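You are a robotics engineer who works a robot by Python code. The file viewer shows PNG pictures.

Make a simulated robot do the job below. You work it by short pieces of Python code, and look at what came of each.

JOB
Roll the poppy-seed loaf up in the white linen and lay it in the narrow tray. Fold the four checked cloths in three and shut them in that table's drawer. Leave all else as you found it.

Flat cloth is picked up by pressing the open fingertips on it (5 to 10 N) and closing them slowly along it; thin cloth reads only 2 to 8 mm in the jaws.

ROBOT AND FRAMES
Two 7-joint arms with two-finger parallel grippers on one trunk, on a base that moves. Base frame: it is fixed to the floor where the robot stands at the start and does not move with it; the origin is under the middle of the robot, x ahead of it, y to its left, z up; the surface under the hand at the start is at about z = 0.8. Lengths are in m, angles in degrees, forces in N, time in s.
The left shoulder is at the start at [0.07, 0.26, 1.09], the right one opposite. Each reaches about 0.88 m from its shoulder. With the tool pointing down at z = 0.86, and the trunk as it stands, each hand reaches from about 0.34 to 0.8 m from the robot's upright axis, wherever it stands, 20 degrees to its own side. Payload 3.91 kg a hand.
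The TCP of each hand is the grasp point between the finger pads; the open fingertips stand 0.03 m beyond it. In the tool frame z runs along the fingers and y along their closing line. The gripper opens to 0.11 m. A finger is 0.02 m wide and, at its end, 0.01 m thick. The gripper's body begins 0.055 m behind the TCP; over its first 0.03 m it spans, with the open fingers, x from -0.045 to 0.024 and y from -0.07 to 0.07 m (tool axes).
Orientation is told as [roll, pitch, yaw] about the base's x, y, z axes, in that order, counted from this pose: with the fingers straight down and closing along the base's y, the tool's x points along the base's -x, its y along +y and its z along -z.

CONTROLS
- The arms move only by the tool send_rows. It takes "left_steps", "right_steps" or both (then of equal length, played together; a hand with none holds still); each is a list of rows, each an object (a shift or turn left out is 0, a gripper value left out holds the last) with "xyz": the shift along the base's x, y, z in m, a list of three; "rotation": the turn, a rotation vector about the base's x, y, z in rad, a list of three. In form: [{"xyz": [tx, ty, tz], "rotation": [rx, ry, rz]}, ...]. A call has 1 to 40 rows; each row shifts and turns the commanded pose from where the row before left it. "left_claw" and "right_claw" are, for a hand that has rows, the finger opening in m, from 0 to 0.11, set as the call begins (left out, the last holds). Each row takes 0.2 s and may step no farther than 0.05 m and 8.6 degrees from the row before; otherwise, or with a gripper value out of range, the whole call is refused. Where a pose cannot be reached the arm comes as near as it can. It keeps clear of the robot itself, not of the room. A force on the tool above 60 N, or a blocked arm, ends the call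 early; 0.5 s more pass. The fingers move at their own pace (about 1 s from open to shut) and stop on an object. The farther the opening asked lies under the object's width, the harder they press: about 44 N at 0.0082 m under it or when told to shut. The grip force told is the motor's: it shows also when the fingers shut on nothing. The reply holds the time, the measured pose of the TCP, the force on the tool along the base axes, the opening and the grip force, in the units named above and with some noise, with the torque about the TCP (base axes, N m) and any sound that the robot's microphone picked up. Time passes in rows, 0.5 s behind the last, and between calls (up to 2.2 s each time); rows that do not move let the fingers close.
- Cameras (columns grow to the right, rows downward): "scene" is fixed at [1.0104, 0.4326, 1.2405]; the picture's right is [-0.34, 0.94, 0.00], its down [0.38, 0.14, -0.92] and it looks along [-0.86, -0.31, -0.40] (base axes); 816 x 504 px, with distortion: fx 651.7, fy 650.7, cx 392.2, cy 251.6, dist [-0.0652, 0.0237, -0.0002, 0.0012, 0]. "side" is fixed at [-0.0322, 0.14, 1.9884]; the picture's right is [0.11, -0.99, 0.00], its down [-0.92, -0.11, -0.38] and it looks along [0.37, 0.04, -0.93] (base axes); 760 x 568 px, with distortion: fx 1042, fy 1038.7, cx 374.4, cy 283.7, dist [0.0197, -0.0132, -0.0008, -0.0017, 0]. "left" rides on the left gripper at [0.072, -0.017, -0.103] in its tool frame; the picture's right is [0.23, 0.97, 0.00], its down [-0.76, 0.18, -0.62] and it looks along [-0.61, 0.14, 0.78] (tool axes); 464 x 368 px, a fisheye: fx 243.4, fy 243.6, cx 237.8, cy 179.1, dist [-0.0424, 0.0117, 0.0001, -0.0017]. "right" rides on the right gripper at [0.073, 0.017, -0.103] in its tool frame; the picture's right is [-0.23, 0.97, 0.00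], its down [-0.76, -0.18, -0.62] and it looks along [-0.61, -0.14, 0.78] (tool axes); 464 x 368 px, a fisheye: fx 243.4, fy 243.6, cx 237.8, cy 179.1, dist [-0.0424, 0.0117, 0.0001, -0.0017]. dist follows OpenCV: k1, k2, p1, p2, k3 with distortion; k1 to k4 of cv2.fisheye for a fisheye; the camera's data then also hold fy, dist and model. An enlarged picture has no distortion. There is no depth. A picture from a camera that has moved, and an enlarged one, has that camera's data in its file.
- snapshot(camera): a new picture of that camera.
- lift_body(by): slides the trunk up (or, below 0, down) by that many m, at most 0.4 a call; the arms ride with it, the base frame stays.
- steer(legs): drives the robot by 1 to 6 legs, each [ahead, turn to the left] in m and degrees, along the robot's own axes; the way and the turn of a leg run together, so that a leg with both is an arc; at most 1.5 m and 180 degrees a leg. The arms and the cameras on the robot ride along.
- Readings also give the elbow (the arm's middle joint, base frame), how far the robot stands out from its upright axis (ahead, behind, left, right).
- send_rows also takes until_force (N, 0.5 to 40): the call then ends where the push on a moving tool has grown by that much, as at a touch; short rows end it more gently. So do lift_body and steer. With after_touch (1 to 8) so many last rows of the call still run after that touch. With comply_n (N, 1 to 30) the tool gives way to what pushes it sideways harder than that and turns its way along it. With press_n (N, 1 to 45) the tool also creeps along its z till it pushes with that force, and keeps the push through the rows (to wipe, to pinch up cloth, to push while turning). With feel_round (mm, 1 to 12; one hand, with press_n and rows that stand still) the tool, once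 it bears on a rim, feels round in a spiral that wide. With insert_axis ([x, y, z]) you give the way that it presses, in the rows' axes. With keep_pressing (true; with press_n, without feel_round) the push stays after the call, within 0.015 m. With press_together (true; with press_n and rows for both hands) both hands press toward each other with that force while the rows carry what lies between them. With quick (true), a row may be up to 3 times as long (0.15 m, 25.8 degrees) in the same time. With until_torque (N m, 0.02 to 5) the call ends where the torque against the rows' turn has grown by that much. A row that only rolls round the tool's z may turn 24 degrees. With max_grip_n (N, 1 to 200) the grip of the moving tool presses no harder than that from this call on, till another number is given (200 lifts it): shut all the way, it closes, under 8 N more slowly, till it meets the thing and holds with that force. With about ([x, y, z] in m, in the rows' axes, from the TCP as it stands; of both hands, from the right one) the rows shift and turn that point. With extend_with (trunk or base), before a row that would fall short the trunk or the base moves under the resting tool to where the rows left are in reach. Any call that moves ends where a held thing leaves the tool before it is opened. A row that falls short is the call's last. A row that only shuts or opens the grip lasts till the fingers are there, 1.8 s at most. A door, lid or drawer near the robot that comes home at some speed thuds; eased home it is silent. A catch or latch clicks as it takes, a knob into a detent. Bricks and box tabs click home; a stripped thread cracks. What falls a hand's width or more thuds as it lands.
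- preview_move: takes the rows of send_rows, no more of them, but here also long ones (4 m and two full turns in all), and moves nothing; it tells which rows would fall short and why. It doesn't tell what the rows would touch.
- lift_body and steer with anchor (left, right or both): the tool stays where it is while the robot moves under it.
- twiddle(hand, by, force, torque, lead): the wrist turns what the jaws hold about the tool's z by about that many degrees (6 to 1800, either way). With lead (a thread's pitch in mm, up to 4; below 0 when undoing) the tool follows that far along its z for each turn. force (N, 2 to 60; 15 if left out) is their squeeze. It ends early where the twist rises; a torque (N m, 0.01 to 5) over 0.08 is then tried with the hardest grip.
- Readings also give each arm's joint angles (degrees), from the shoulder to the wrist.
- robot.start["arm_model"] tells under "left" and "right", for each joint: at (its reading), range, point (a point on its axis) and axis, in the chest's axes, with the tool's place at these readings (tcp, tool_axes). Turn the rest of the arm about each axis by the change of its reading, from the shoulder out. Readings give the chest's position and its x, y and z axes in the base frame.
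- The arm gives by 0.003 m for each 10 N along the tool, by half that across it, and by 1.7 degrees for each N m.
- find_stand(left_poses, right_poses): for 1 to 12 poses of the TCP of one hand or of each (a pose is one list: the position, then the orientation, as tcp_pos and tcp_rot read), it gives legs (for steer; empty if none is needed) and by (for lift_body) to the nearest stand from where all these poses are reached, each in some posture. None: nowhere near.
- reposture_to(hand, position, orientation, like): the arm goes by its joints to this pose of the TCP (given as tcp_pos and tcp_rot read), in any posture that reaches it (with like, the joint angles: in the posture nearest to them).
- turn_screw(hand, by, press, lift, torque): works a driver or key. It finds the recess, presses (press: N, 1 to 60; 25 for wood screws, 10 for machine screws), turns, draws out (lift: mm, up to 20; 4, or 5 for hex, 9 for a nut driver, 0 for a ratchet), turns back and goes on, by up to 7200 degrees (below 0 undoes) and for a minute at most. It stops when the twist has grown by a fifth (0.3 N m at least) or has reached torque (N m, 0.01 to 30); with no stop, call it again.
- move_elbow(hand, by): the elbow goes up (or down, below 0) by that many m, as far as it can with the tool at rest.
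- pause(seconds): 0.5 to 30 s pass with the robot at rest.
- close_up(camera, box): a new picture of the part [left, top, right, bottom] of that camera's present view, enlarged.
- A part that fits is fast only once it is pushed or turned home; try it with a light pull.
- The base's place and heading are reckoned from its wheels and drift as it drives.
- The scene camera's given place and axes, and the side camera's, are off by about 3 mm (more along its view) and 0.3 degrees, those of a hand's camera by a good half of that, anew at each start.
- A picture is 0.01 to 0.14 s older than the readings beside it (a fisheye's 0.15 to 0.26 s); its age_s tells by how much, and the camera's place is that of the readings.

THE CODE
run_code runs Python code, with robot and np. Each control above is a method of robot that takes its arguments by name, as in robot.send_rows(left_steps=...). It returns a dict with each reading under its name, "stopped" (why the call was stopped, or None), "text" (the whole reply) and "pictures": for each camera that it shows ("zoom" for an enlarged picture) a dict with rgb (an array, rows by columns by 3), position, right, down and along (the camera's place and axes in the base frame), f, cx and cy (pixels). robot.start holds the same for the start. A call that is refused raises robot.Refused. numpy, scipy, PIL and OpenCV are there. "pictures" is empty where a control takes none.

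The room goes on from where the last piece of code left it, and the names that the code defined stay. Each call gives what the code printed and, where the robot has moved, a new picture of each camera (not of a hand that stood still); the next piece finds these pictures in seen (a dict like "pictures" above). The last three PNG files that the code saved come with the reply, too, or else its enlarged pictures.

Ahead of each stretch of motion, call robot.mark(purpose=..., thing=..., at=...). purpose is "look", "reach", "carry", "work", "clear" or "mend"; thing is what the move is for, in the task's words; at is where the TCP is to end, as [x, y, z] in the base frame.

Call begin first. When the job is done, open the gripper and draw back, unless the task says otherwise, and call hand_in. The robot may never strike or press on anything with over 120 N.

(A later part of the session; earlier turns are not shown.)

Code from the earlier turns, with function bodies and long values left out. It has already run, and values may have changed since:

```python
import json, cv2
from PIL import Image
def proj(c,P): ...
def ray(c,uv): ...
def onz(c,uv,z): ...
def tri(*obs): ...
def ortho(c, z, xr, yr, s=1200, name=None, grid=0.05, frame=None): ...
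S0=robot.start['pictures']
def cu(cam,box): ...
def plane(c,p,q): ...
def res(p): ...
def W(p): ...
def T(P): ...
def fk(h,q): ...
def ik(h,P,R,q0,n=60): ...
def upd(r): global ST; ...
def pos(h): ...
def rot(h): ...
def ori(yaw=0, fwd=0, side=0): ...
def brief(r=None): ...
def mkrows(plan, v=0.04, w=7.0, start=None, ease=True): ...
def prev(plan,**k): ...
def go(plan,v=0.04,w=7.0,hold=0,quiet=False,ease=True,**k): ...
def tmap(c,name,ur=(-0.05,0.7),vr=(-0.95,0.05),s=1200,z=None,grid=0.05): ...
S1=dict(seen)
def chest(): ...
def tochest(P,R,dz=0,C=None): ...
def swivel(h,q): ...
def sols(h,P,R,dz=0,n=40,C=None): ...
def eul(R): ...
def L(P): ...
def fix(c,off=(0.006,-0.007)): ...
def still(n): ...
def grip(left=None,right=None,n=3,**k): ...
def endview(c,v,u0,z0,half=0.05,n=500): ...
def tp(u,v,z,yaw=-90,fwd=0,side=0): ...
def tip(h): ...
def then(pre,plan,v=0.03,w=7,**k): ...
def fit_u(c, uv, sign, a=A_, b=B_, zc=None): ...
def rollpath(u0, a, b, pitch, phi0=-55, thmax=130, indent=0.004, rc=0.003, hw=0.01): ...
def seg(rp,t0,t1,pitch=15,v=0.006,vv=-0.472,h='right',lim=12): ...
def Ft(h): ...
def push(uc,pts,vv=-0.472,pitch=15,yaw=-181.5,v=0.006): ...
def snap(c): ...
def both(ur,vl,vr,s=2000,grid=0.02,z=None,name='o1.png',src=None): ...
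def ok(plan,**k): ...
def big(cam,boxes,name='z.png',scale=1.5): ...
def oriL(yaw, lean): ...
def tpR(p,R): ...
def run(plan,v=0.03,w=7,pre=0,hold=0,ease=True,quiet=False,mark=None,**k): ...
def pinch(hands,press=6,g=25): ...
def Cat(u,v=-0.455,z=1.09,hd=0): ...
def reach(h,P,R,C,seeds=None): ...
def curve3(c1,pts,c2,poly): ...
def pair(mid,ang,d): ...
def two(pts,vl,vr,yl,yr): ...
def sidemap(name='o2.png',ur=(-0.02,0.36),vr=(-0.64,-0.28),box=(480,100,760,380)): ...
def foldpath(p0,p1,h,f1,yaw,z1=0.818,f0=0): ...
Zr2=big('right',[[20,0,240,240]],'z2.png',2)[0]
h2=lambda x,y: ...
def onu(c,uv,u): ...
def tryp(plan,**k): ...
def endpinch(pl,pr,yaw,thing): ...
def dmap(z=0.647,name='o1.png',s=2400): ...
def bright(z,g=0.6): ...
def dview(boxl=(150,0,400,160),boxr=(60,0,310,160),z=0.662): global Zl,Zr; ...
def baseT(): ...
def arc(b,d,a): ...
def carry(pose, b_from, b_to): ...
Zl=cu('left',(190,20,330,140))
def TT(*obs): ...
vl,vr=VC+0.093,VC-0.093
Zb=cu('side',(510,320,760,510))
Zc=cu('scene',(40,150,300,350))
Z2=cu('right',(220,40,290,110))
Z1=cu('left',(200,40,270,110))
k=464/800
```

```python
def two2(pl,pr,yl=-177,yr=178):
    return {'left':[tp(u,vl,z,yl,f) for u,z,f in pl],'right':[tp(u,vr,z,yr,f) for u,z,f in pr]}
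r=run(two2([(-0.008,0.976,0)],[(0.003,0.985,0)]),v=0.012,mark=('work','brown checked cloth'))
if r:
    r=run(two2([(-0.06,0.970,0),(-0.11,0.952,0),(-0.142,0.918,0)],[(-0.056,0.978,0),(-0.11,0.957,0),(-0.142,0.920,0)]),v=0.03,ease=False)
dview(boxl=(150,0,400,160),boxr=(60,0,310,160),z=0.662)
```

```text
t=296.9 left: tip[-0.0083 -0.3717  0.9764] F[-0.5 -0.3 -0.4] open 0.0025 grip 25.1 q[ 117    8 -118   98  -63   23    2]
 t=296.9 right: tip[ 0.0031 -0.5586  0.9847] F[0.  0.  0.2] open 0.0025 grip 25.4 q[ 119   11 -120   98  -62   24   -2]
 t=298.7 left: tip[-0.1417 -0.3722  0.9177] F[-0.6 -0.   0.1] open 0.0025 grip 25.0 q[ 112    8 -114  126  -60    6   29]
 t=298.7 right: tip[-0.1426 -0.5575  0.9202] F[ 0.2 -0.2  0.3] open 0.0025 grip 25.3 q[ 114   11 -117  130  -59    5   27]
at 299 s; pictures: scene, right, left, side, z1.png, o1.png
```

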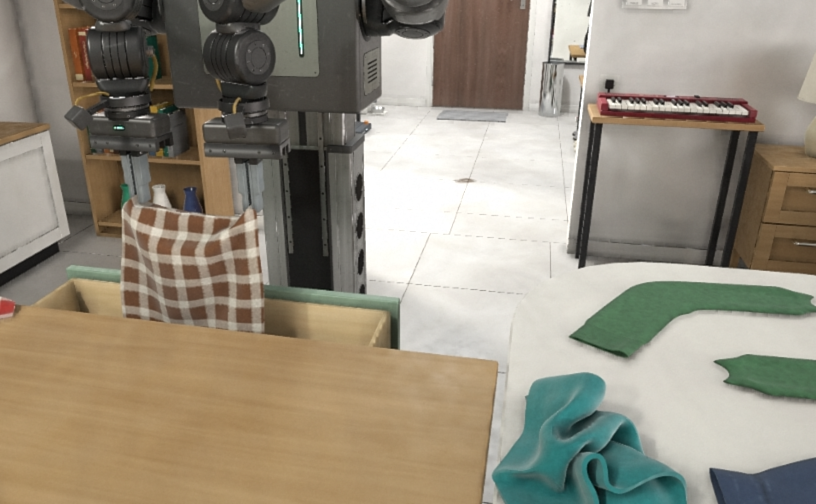

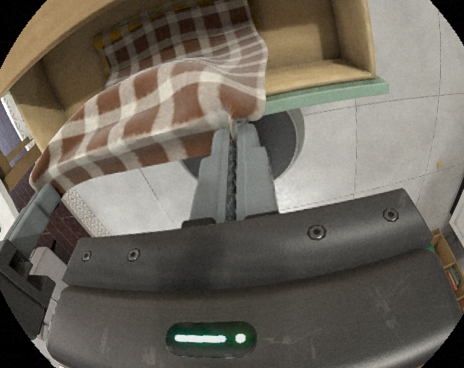

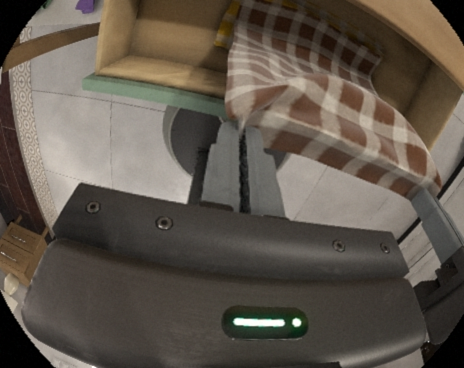

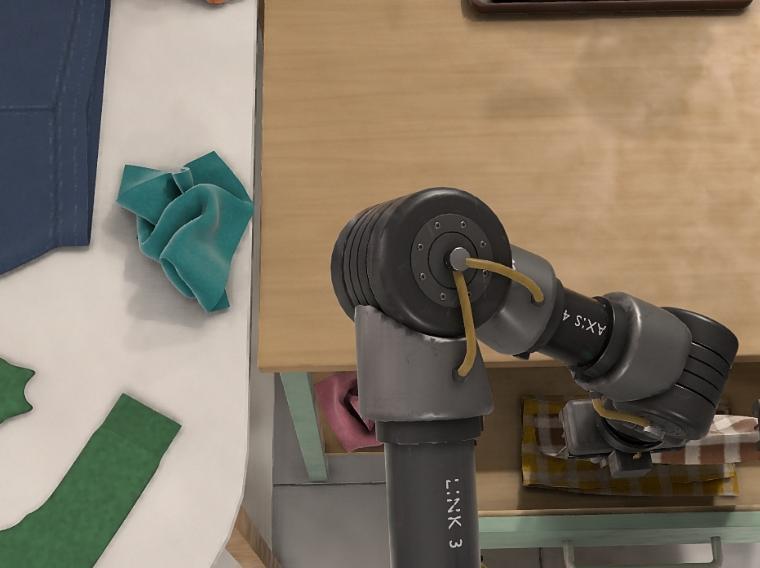

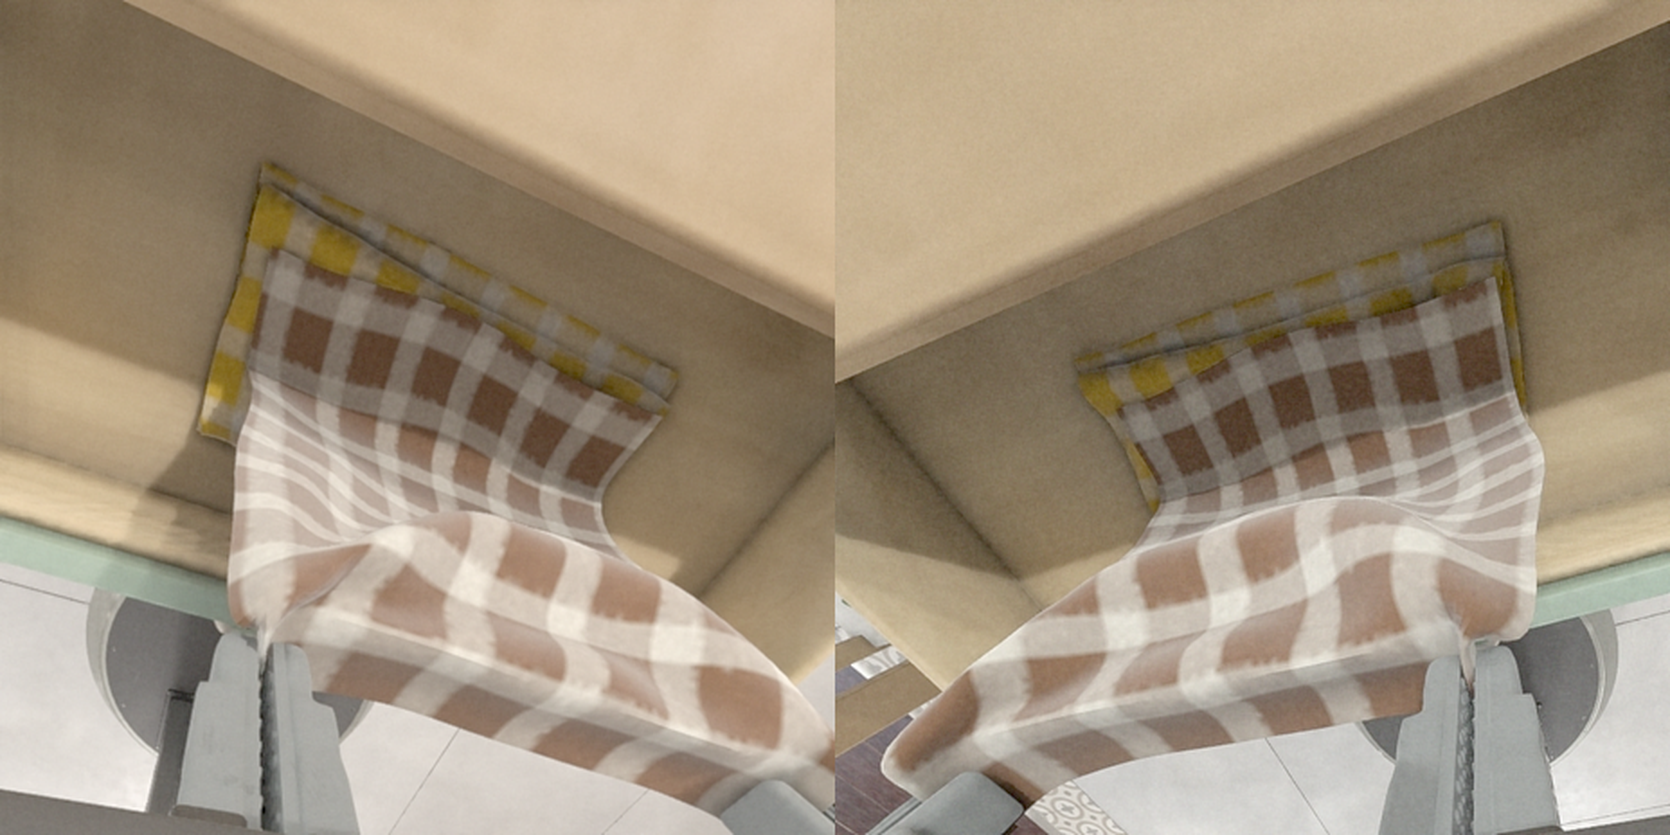

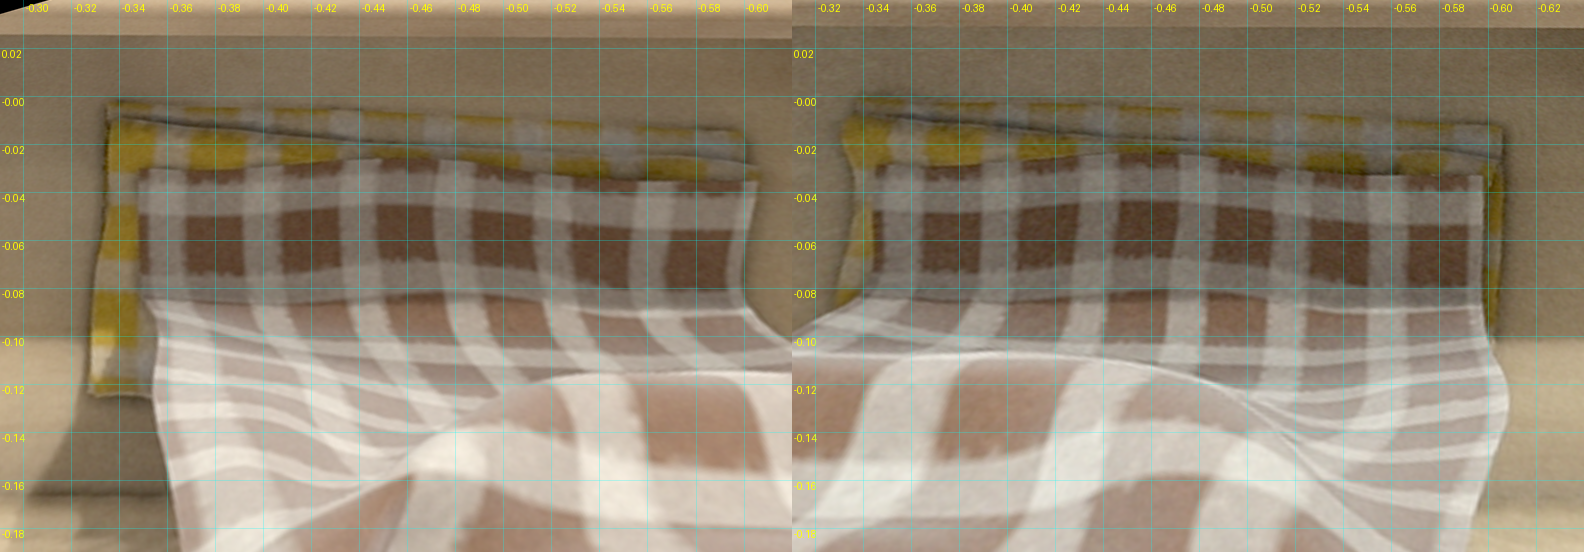

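```python
r=run(two([(-0.160,0.885,0),(-0.162,0.868,0),(-0.150,0.853,0),(-0.11,0.828,3),(-0.065,0.785,8),(-0.027,0.745,12)],vl,vr,-177,178),v=0.018,mark=('work','brown checked cloth'))
Zb=cu('side',(510,360,760,540)); Image.fromarray(bright(Zb,0.7)).resize((1140,852),Image.LANCZOS).save('b.png')
Image.fromarray(np.hstack([bright(snap('left')),bright(snap('right'))])).resize((1856,736),Image.LANCZOS).save('c.png')
```

```text
t=303.4 left: tip[-0.0268 -0.372   0.7456] F[-0.6 -0.6  0. ] open 0.0025 grip 25.6 q[  90    5 -126   99  -55  -18    6]
 t=303.4 right: tip[-0.0271 -0.5582  0.7458] F[ 0.3 -0.   0.2] open 0.0025 grip 25.5 q[  90    9 -127  102  -54  -18    2]
at 303 s; pictures: scene, right, left, side, b.png, c.png
```

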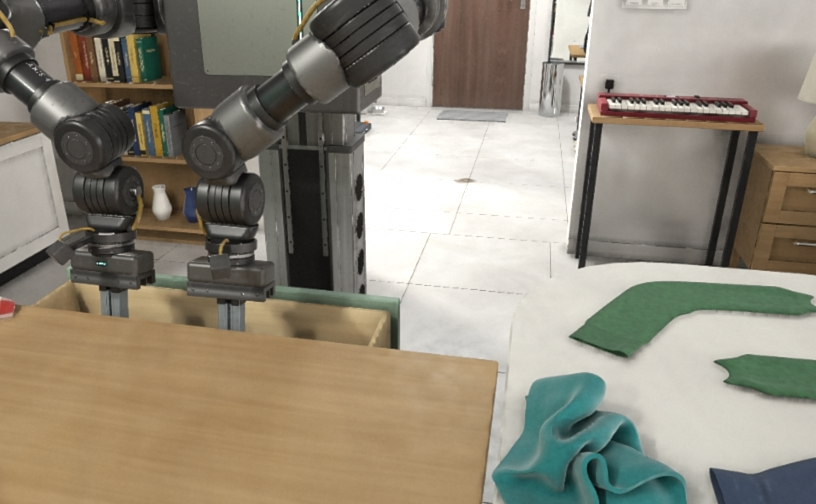

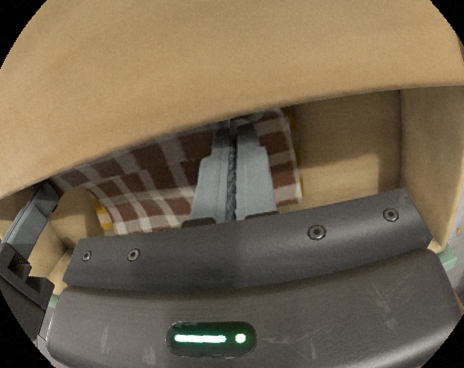

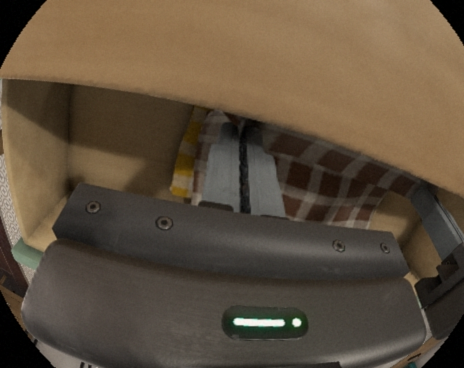

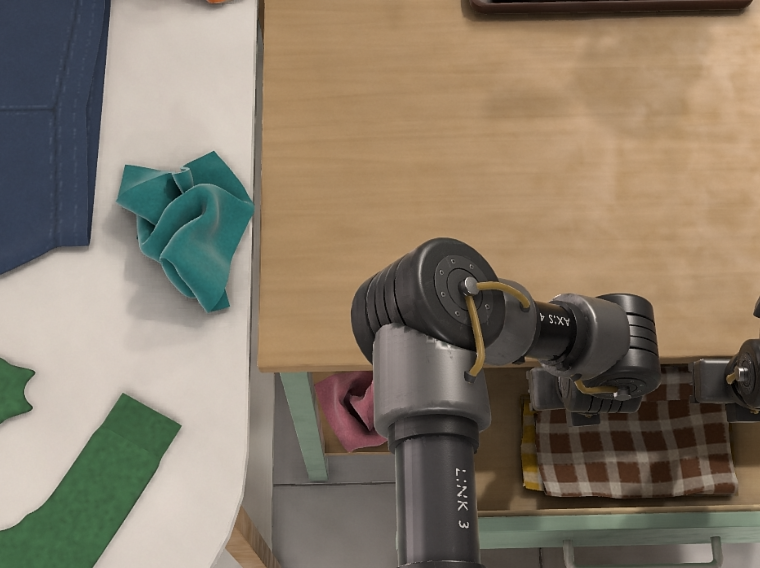

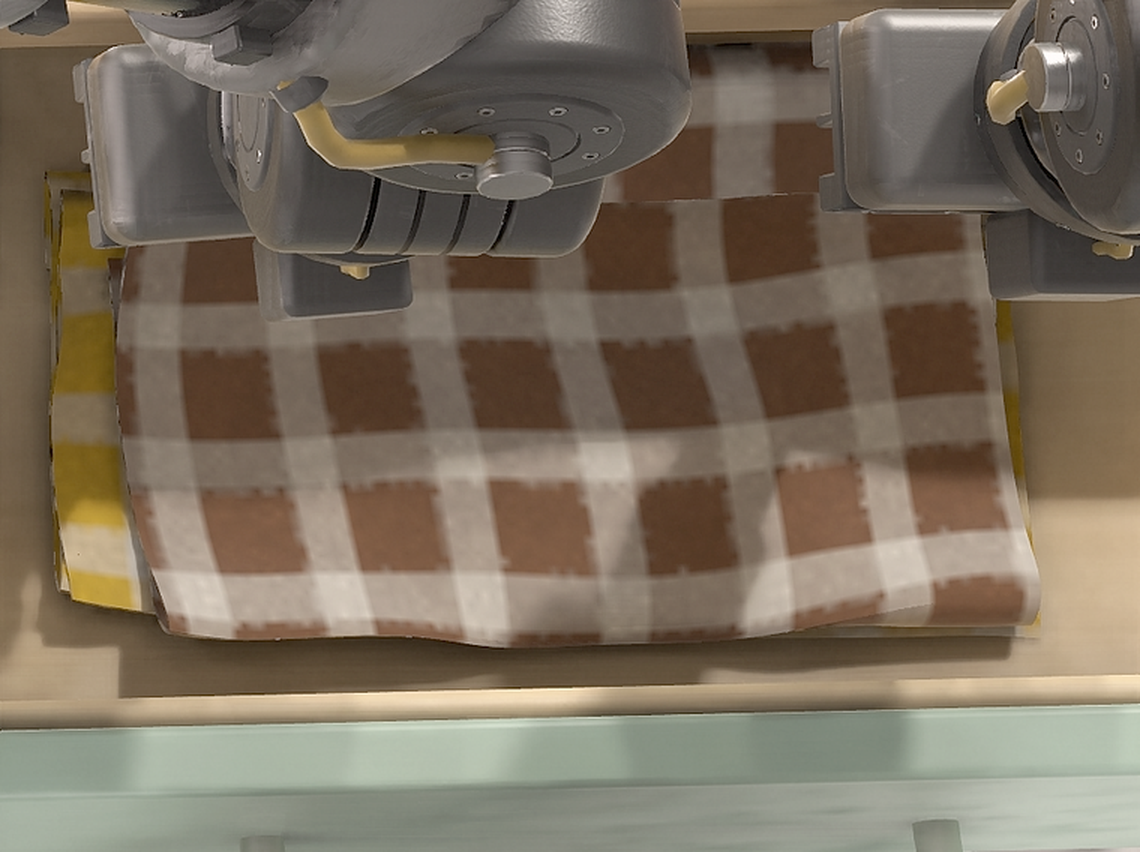

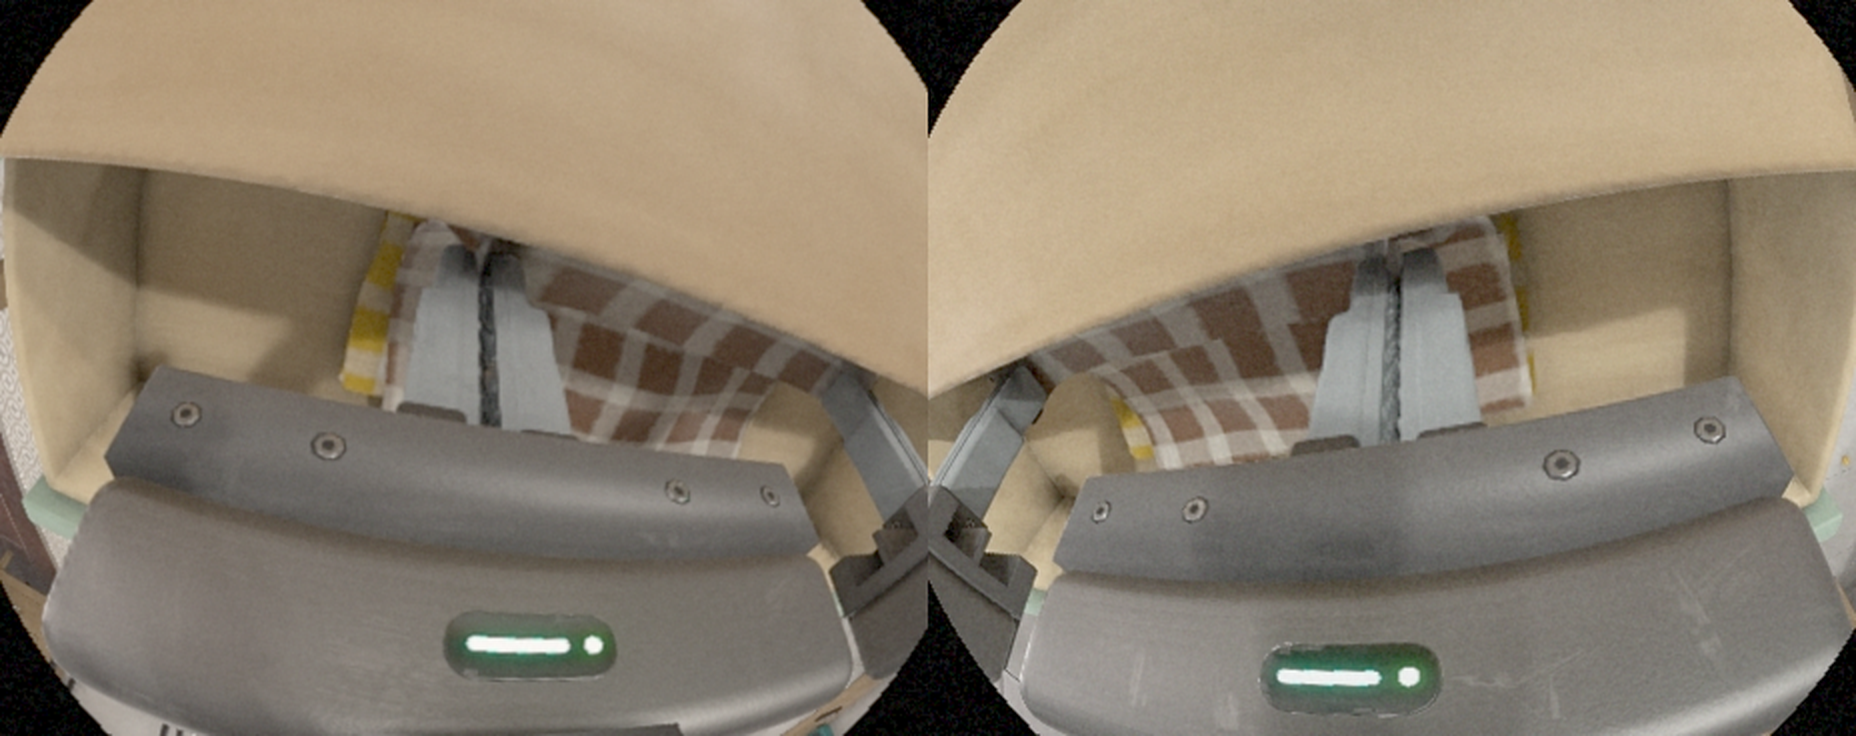

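```python
r=run(two([(-0.024,0.735,12),(-0.04,0.722,9),(-0.08,0.708,2),(-0.115,0.694,-3),(-0.134,0.681,-7)],vl,vr,-178,179),v=0.014,mark=('work','brown checked cloth'))
Zb=cu('side',(510,360,760,540)); Image.fromarray(bright(Zb,0.7)).resize((1140,852),Image.LANCZOS).save('b.png')
Image.fromarray(np.hstack([bright(snap('left')),bright(snap('right'))])).resize((1856,736),Image.LANCZOS).save('c.png')
dmap(0.675)
```

```text
t=306.3 left: tip[-0.1341 -0.372   0.6811] F[ 0.1 -0.2  0.1] open 0.0025 grip 25.4 q[  80    5 -126   97  -55   -6    2]
 t=306.3 right: tip[-0.1337 -0.558   0.6805] F[ 0.2 -0.   0.2] open 0.0025 grip 25.1 q[  79   10 -123   99  -57  -10   -1]
at 306 s; pictures: scene, right, left, side, b.png, c.png, o1.png
```

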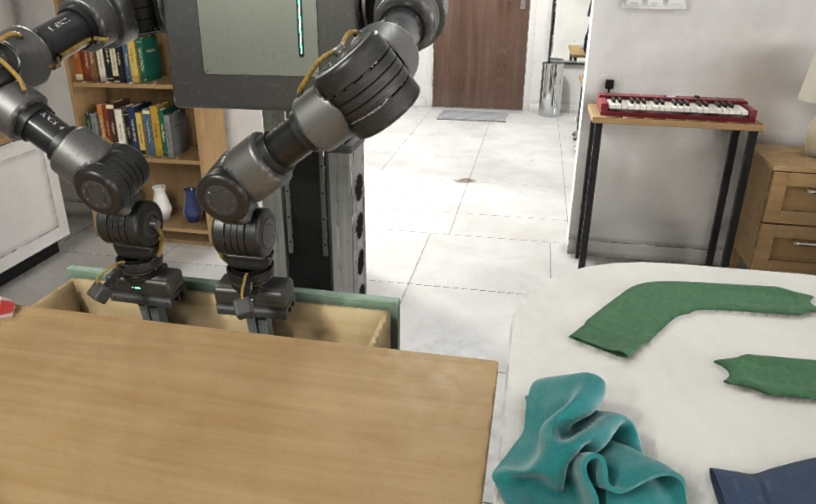

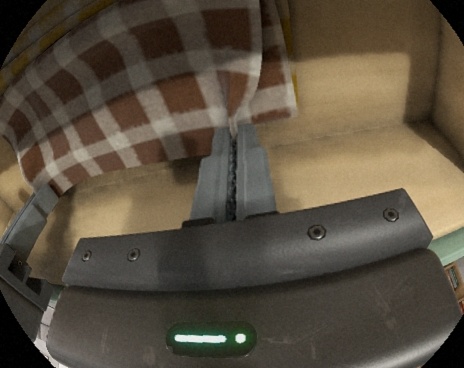

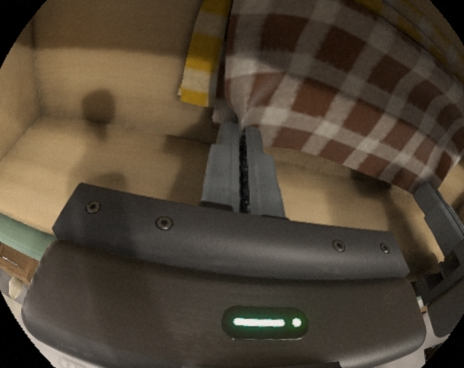

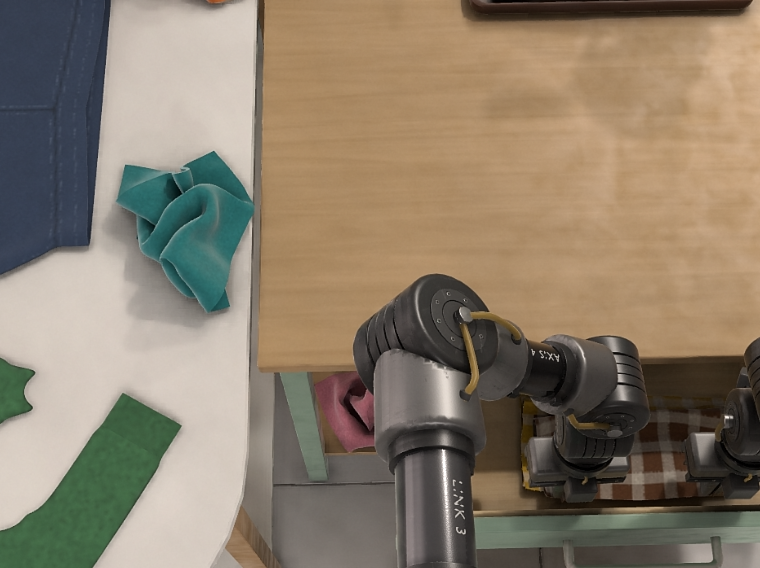

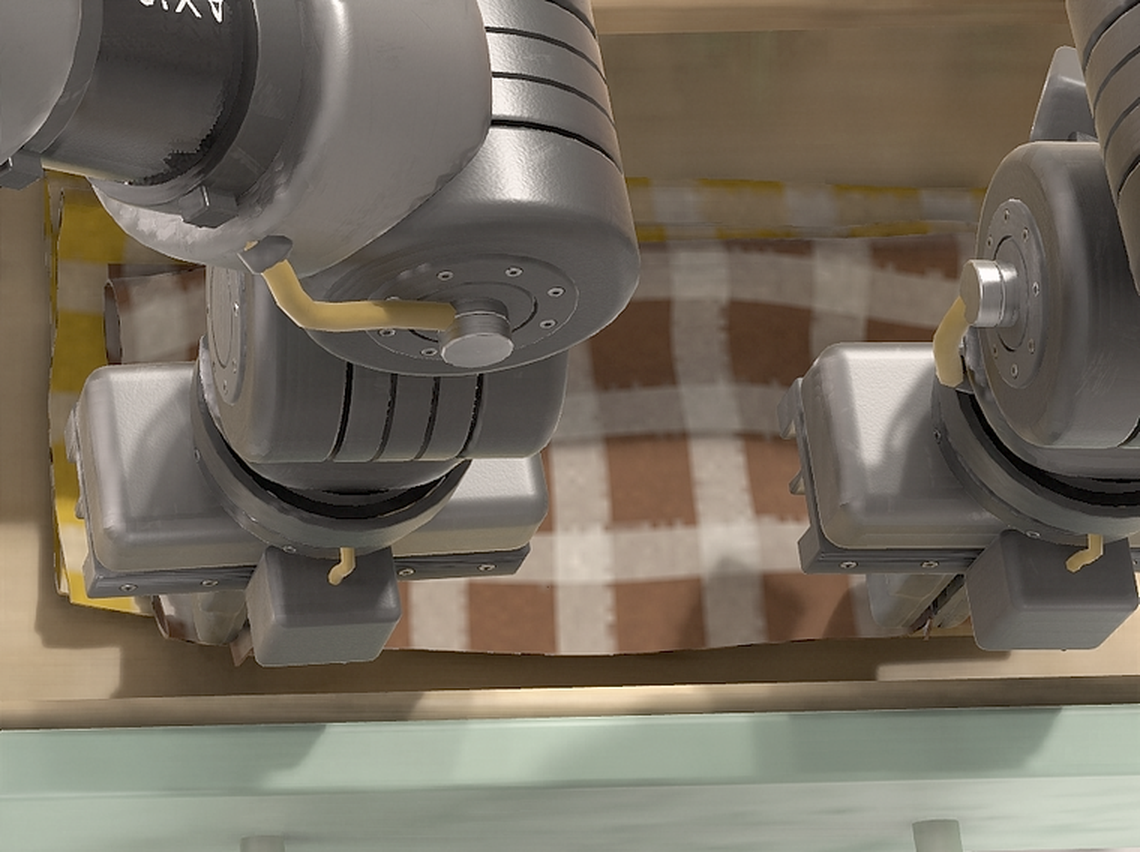

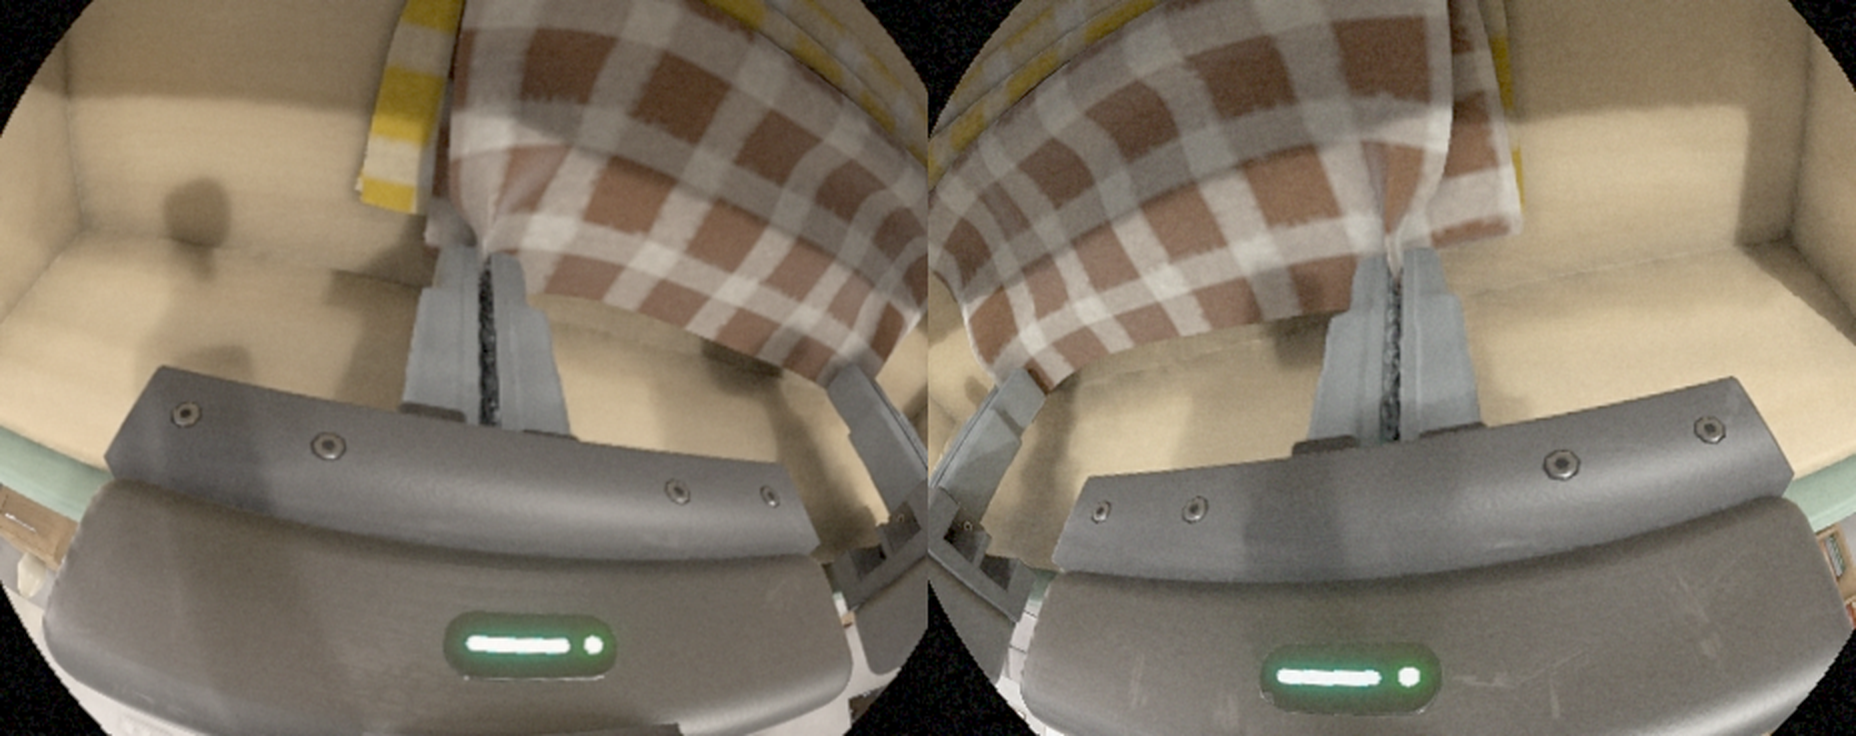

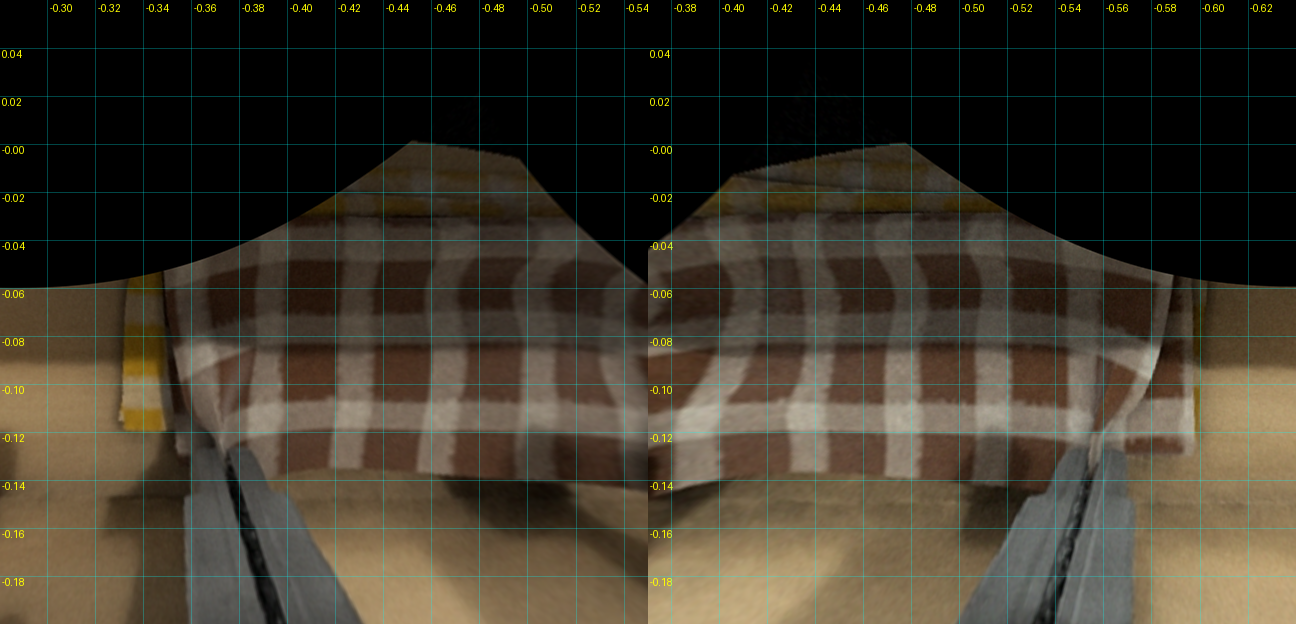

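```python
plan={'left':[tp(-0.133,vl+0.02,0.679,-178,-7),tp(-0.130,vl+0.05,0.684,-178,-6),tp(-0.118,vl+0.058,0.75,-178,-2),tp(-0.10,vl+0.06,0.87,-180,0)],
      'right':[tp(-0.133,vr-0.02,0.680,179,-7),tp(-0.130,vr-0.05,0.686,179,-6),tp(-0.118,vr-0.058,0.75,179,-2),tp(-0.09,vr-0.08,0.89,180,0)]}
r=run(plan,v=[0.015,0.02,0.035,0.045],pre=2,left_claw=0.022,right_claw=0.022,max_grip_n=200,mark=('clear','brown checked cloth'))
dview(z=0.668)
```

```text
t=310.0 left: tip[-0.1001 -0.3119  0.87  ] F[-0.4 -0.2  0.2] open 0.0215 grip 0.0 q[ 103   18 -116  121  -65    0   10]
 t=310.0 right: tip[-0.0899 -0.6382  0.8897] F[0.  0.  0.2] open 0.0215 grip 0.0 q[ 107   26 -118  122  -65    3    4]
at 310 s; pictures: scene, right, left, side, z1.png, o1.png
```

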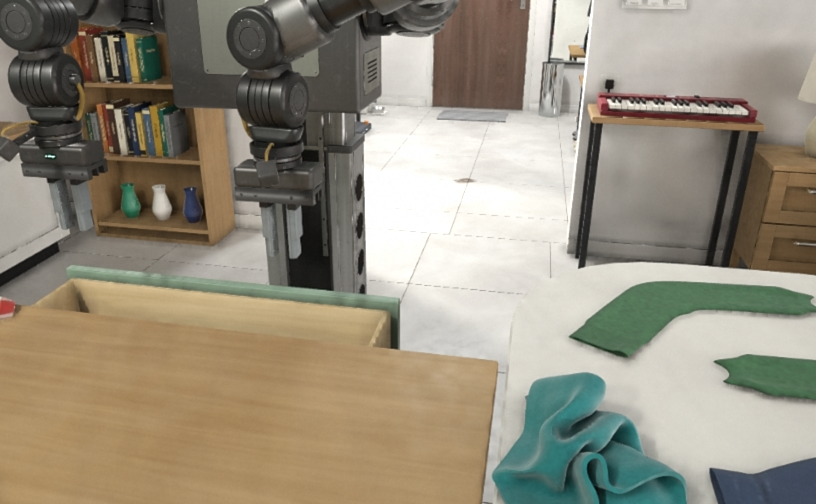

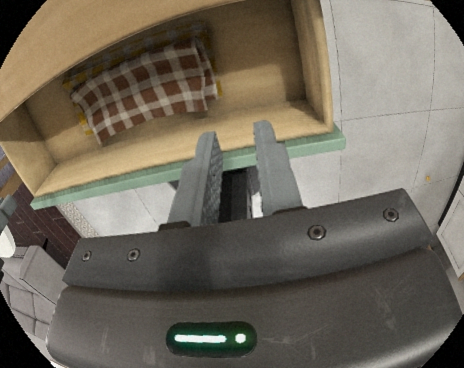

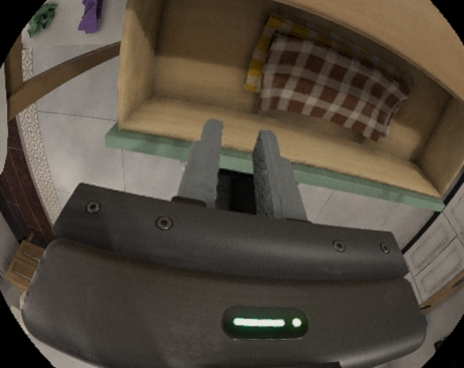

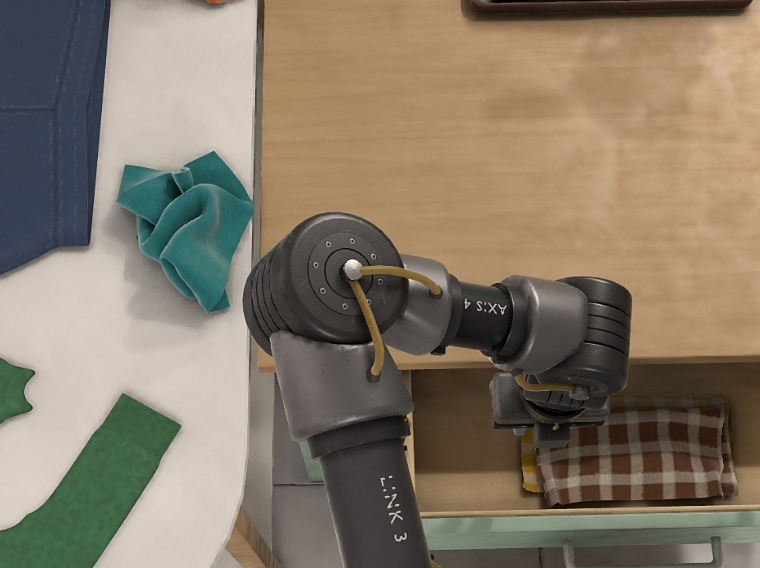

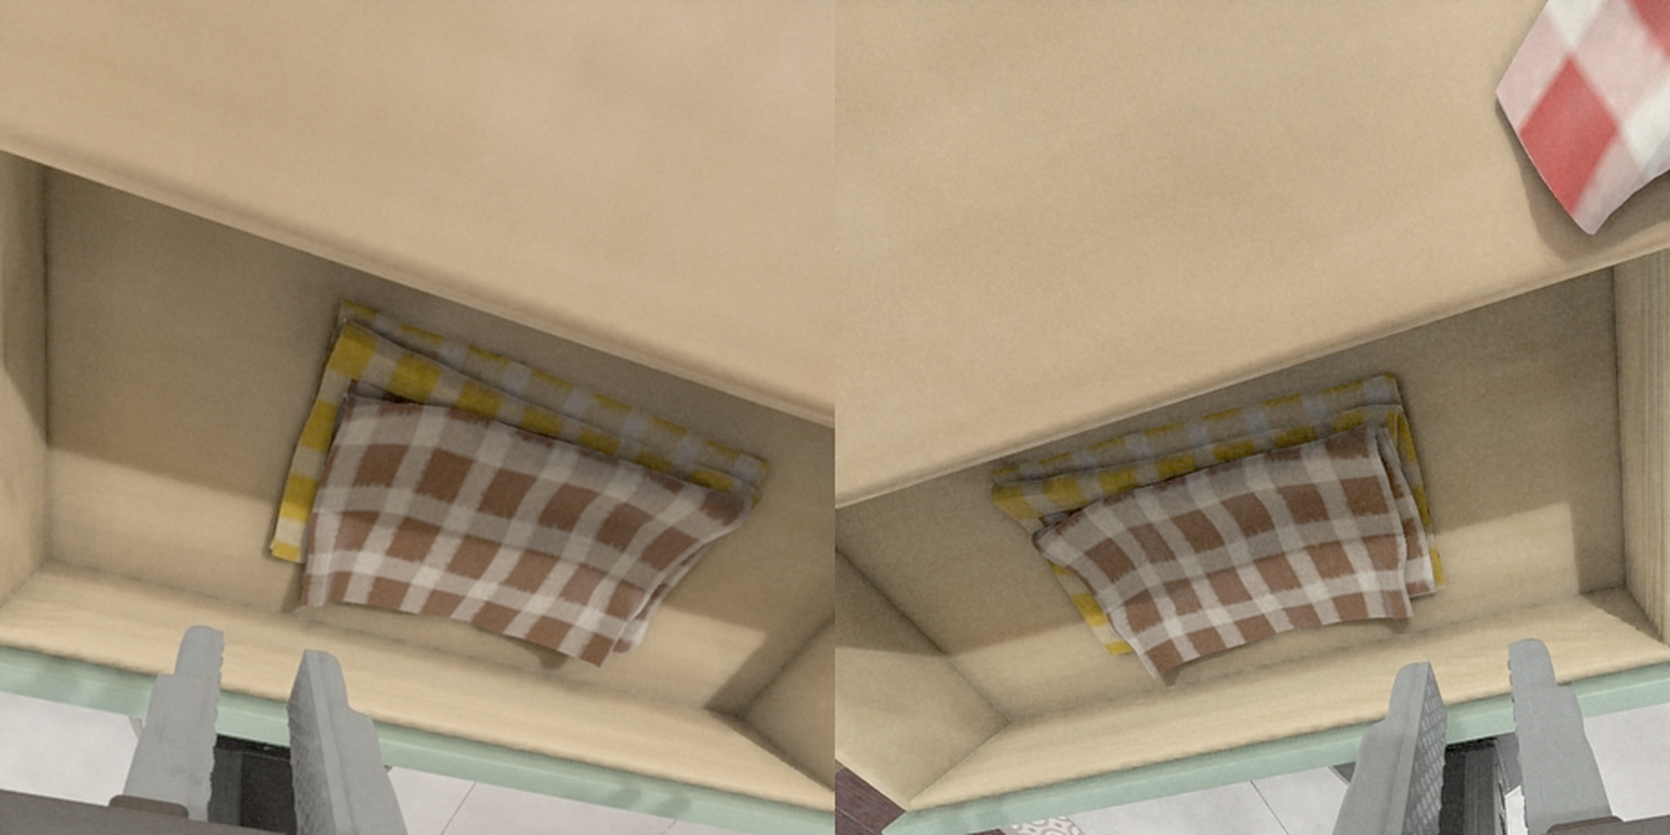

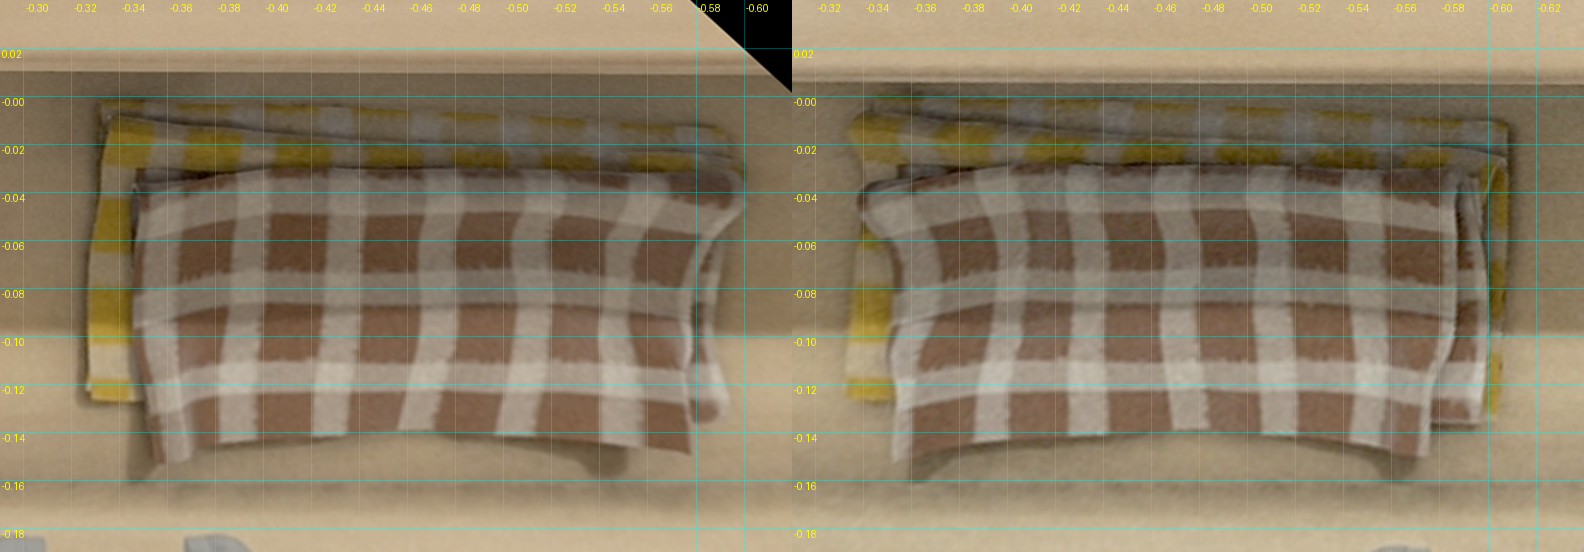

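```python
Za=cu('scene',(0,270,60,340))
Image.fromarray(np.hstack([cv2.resize(bright(Za,0.9),(816,504)),cv2.resize(bright(Zr2,0.9),(504,504))])).save('a.png')
a=tmap(S0['right'],None,(-0.04,0.44),(-0.98,-0.62),2000,z=0.81,grid=0.04); b=tmap(S1['right'],None,(-0.04,0.44),(-0.98,-0.62),2000,z=0.81,grid=0.04)
Image.fromarray(np.hstack([np.array(a),np.array(b)])).save('b.png')
```

```text
at 310 s; pictures: a.png, b.png
```

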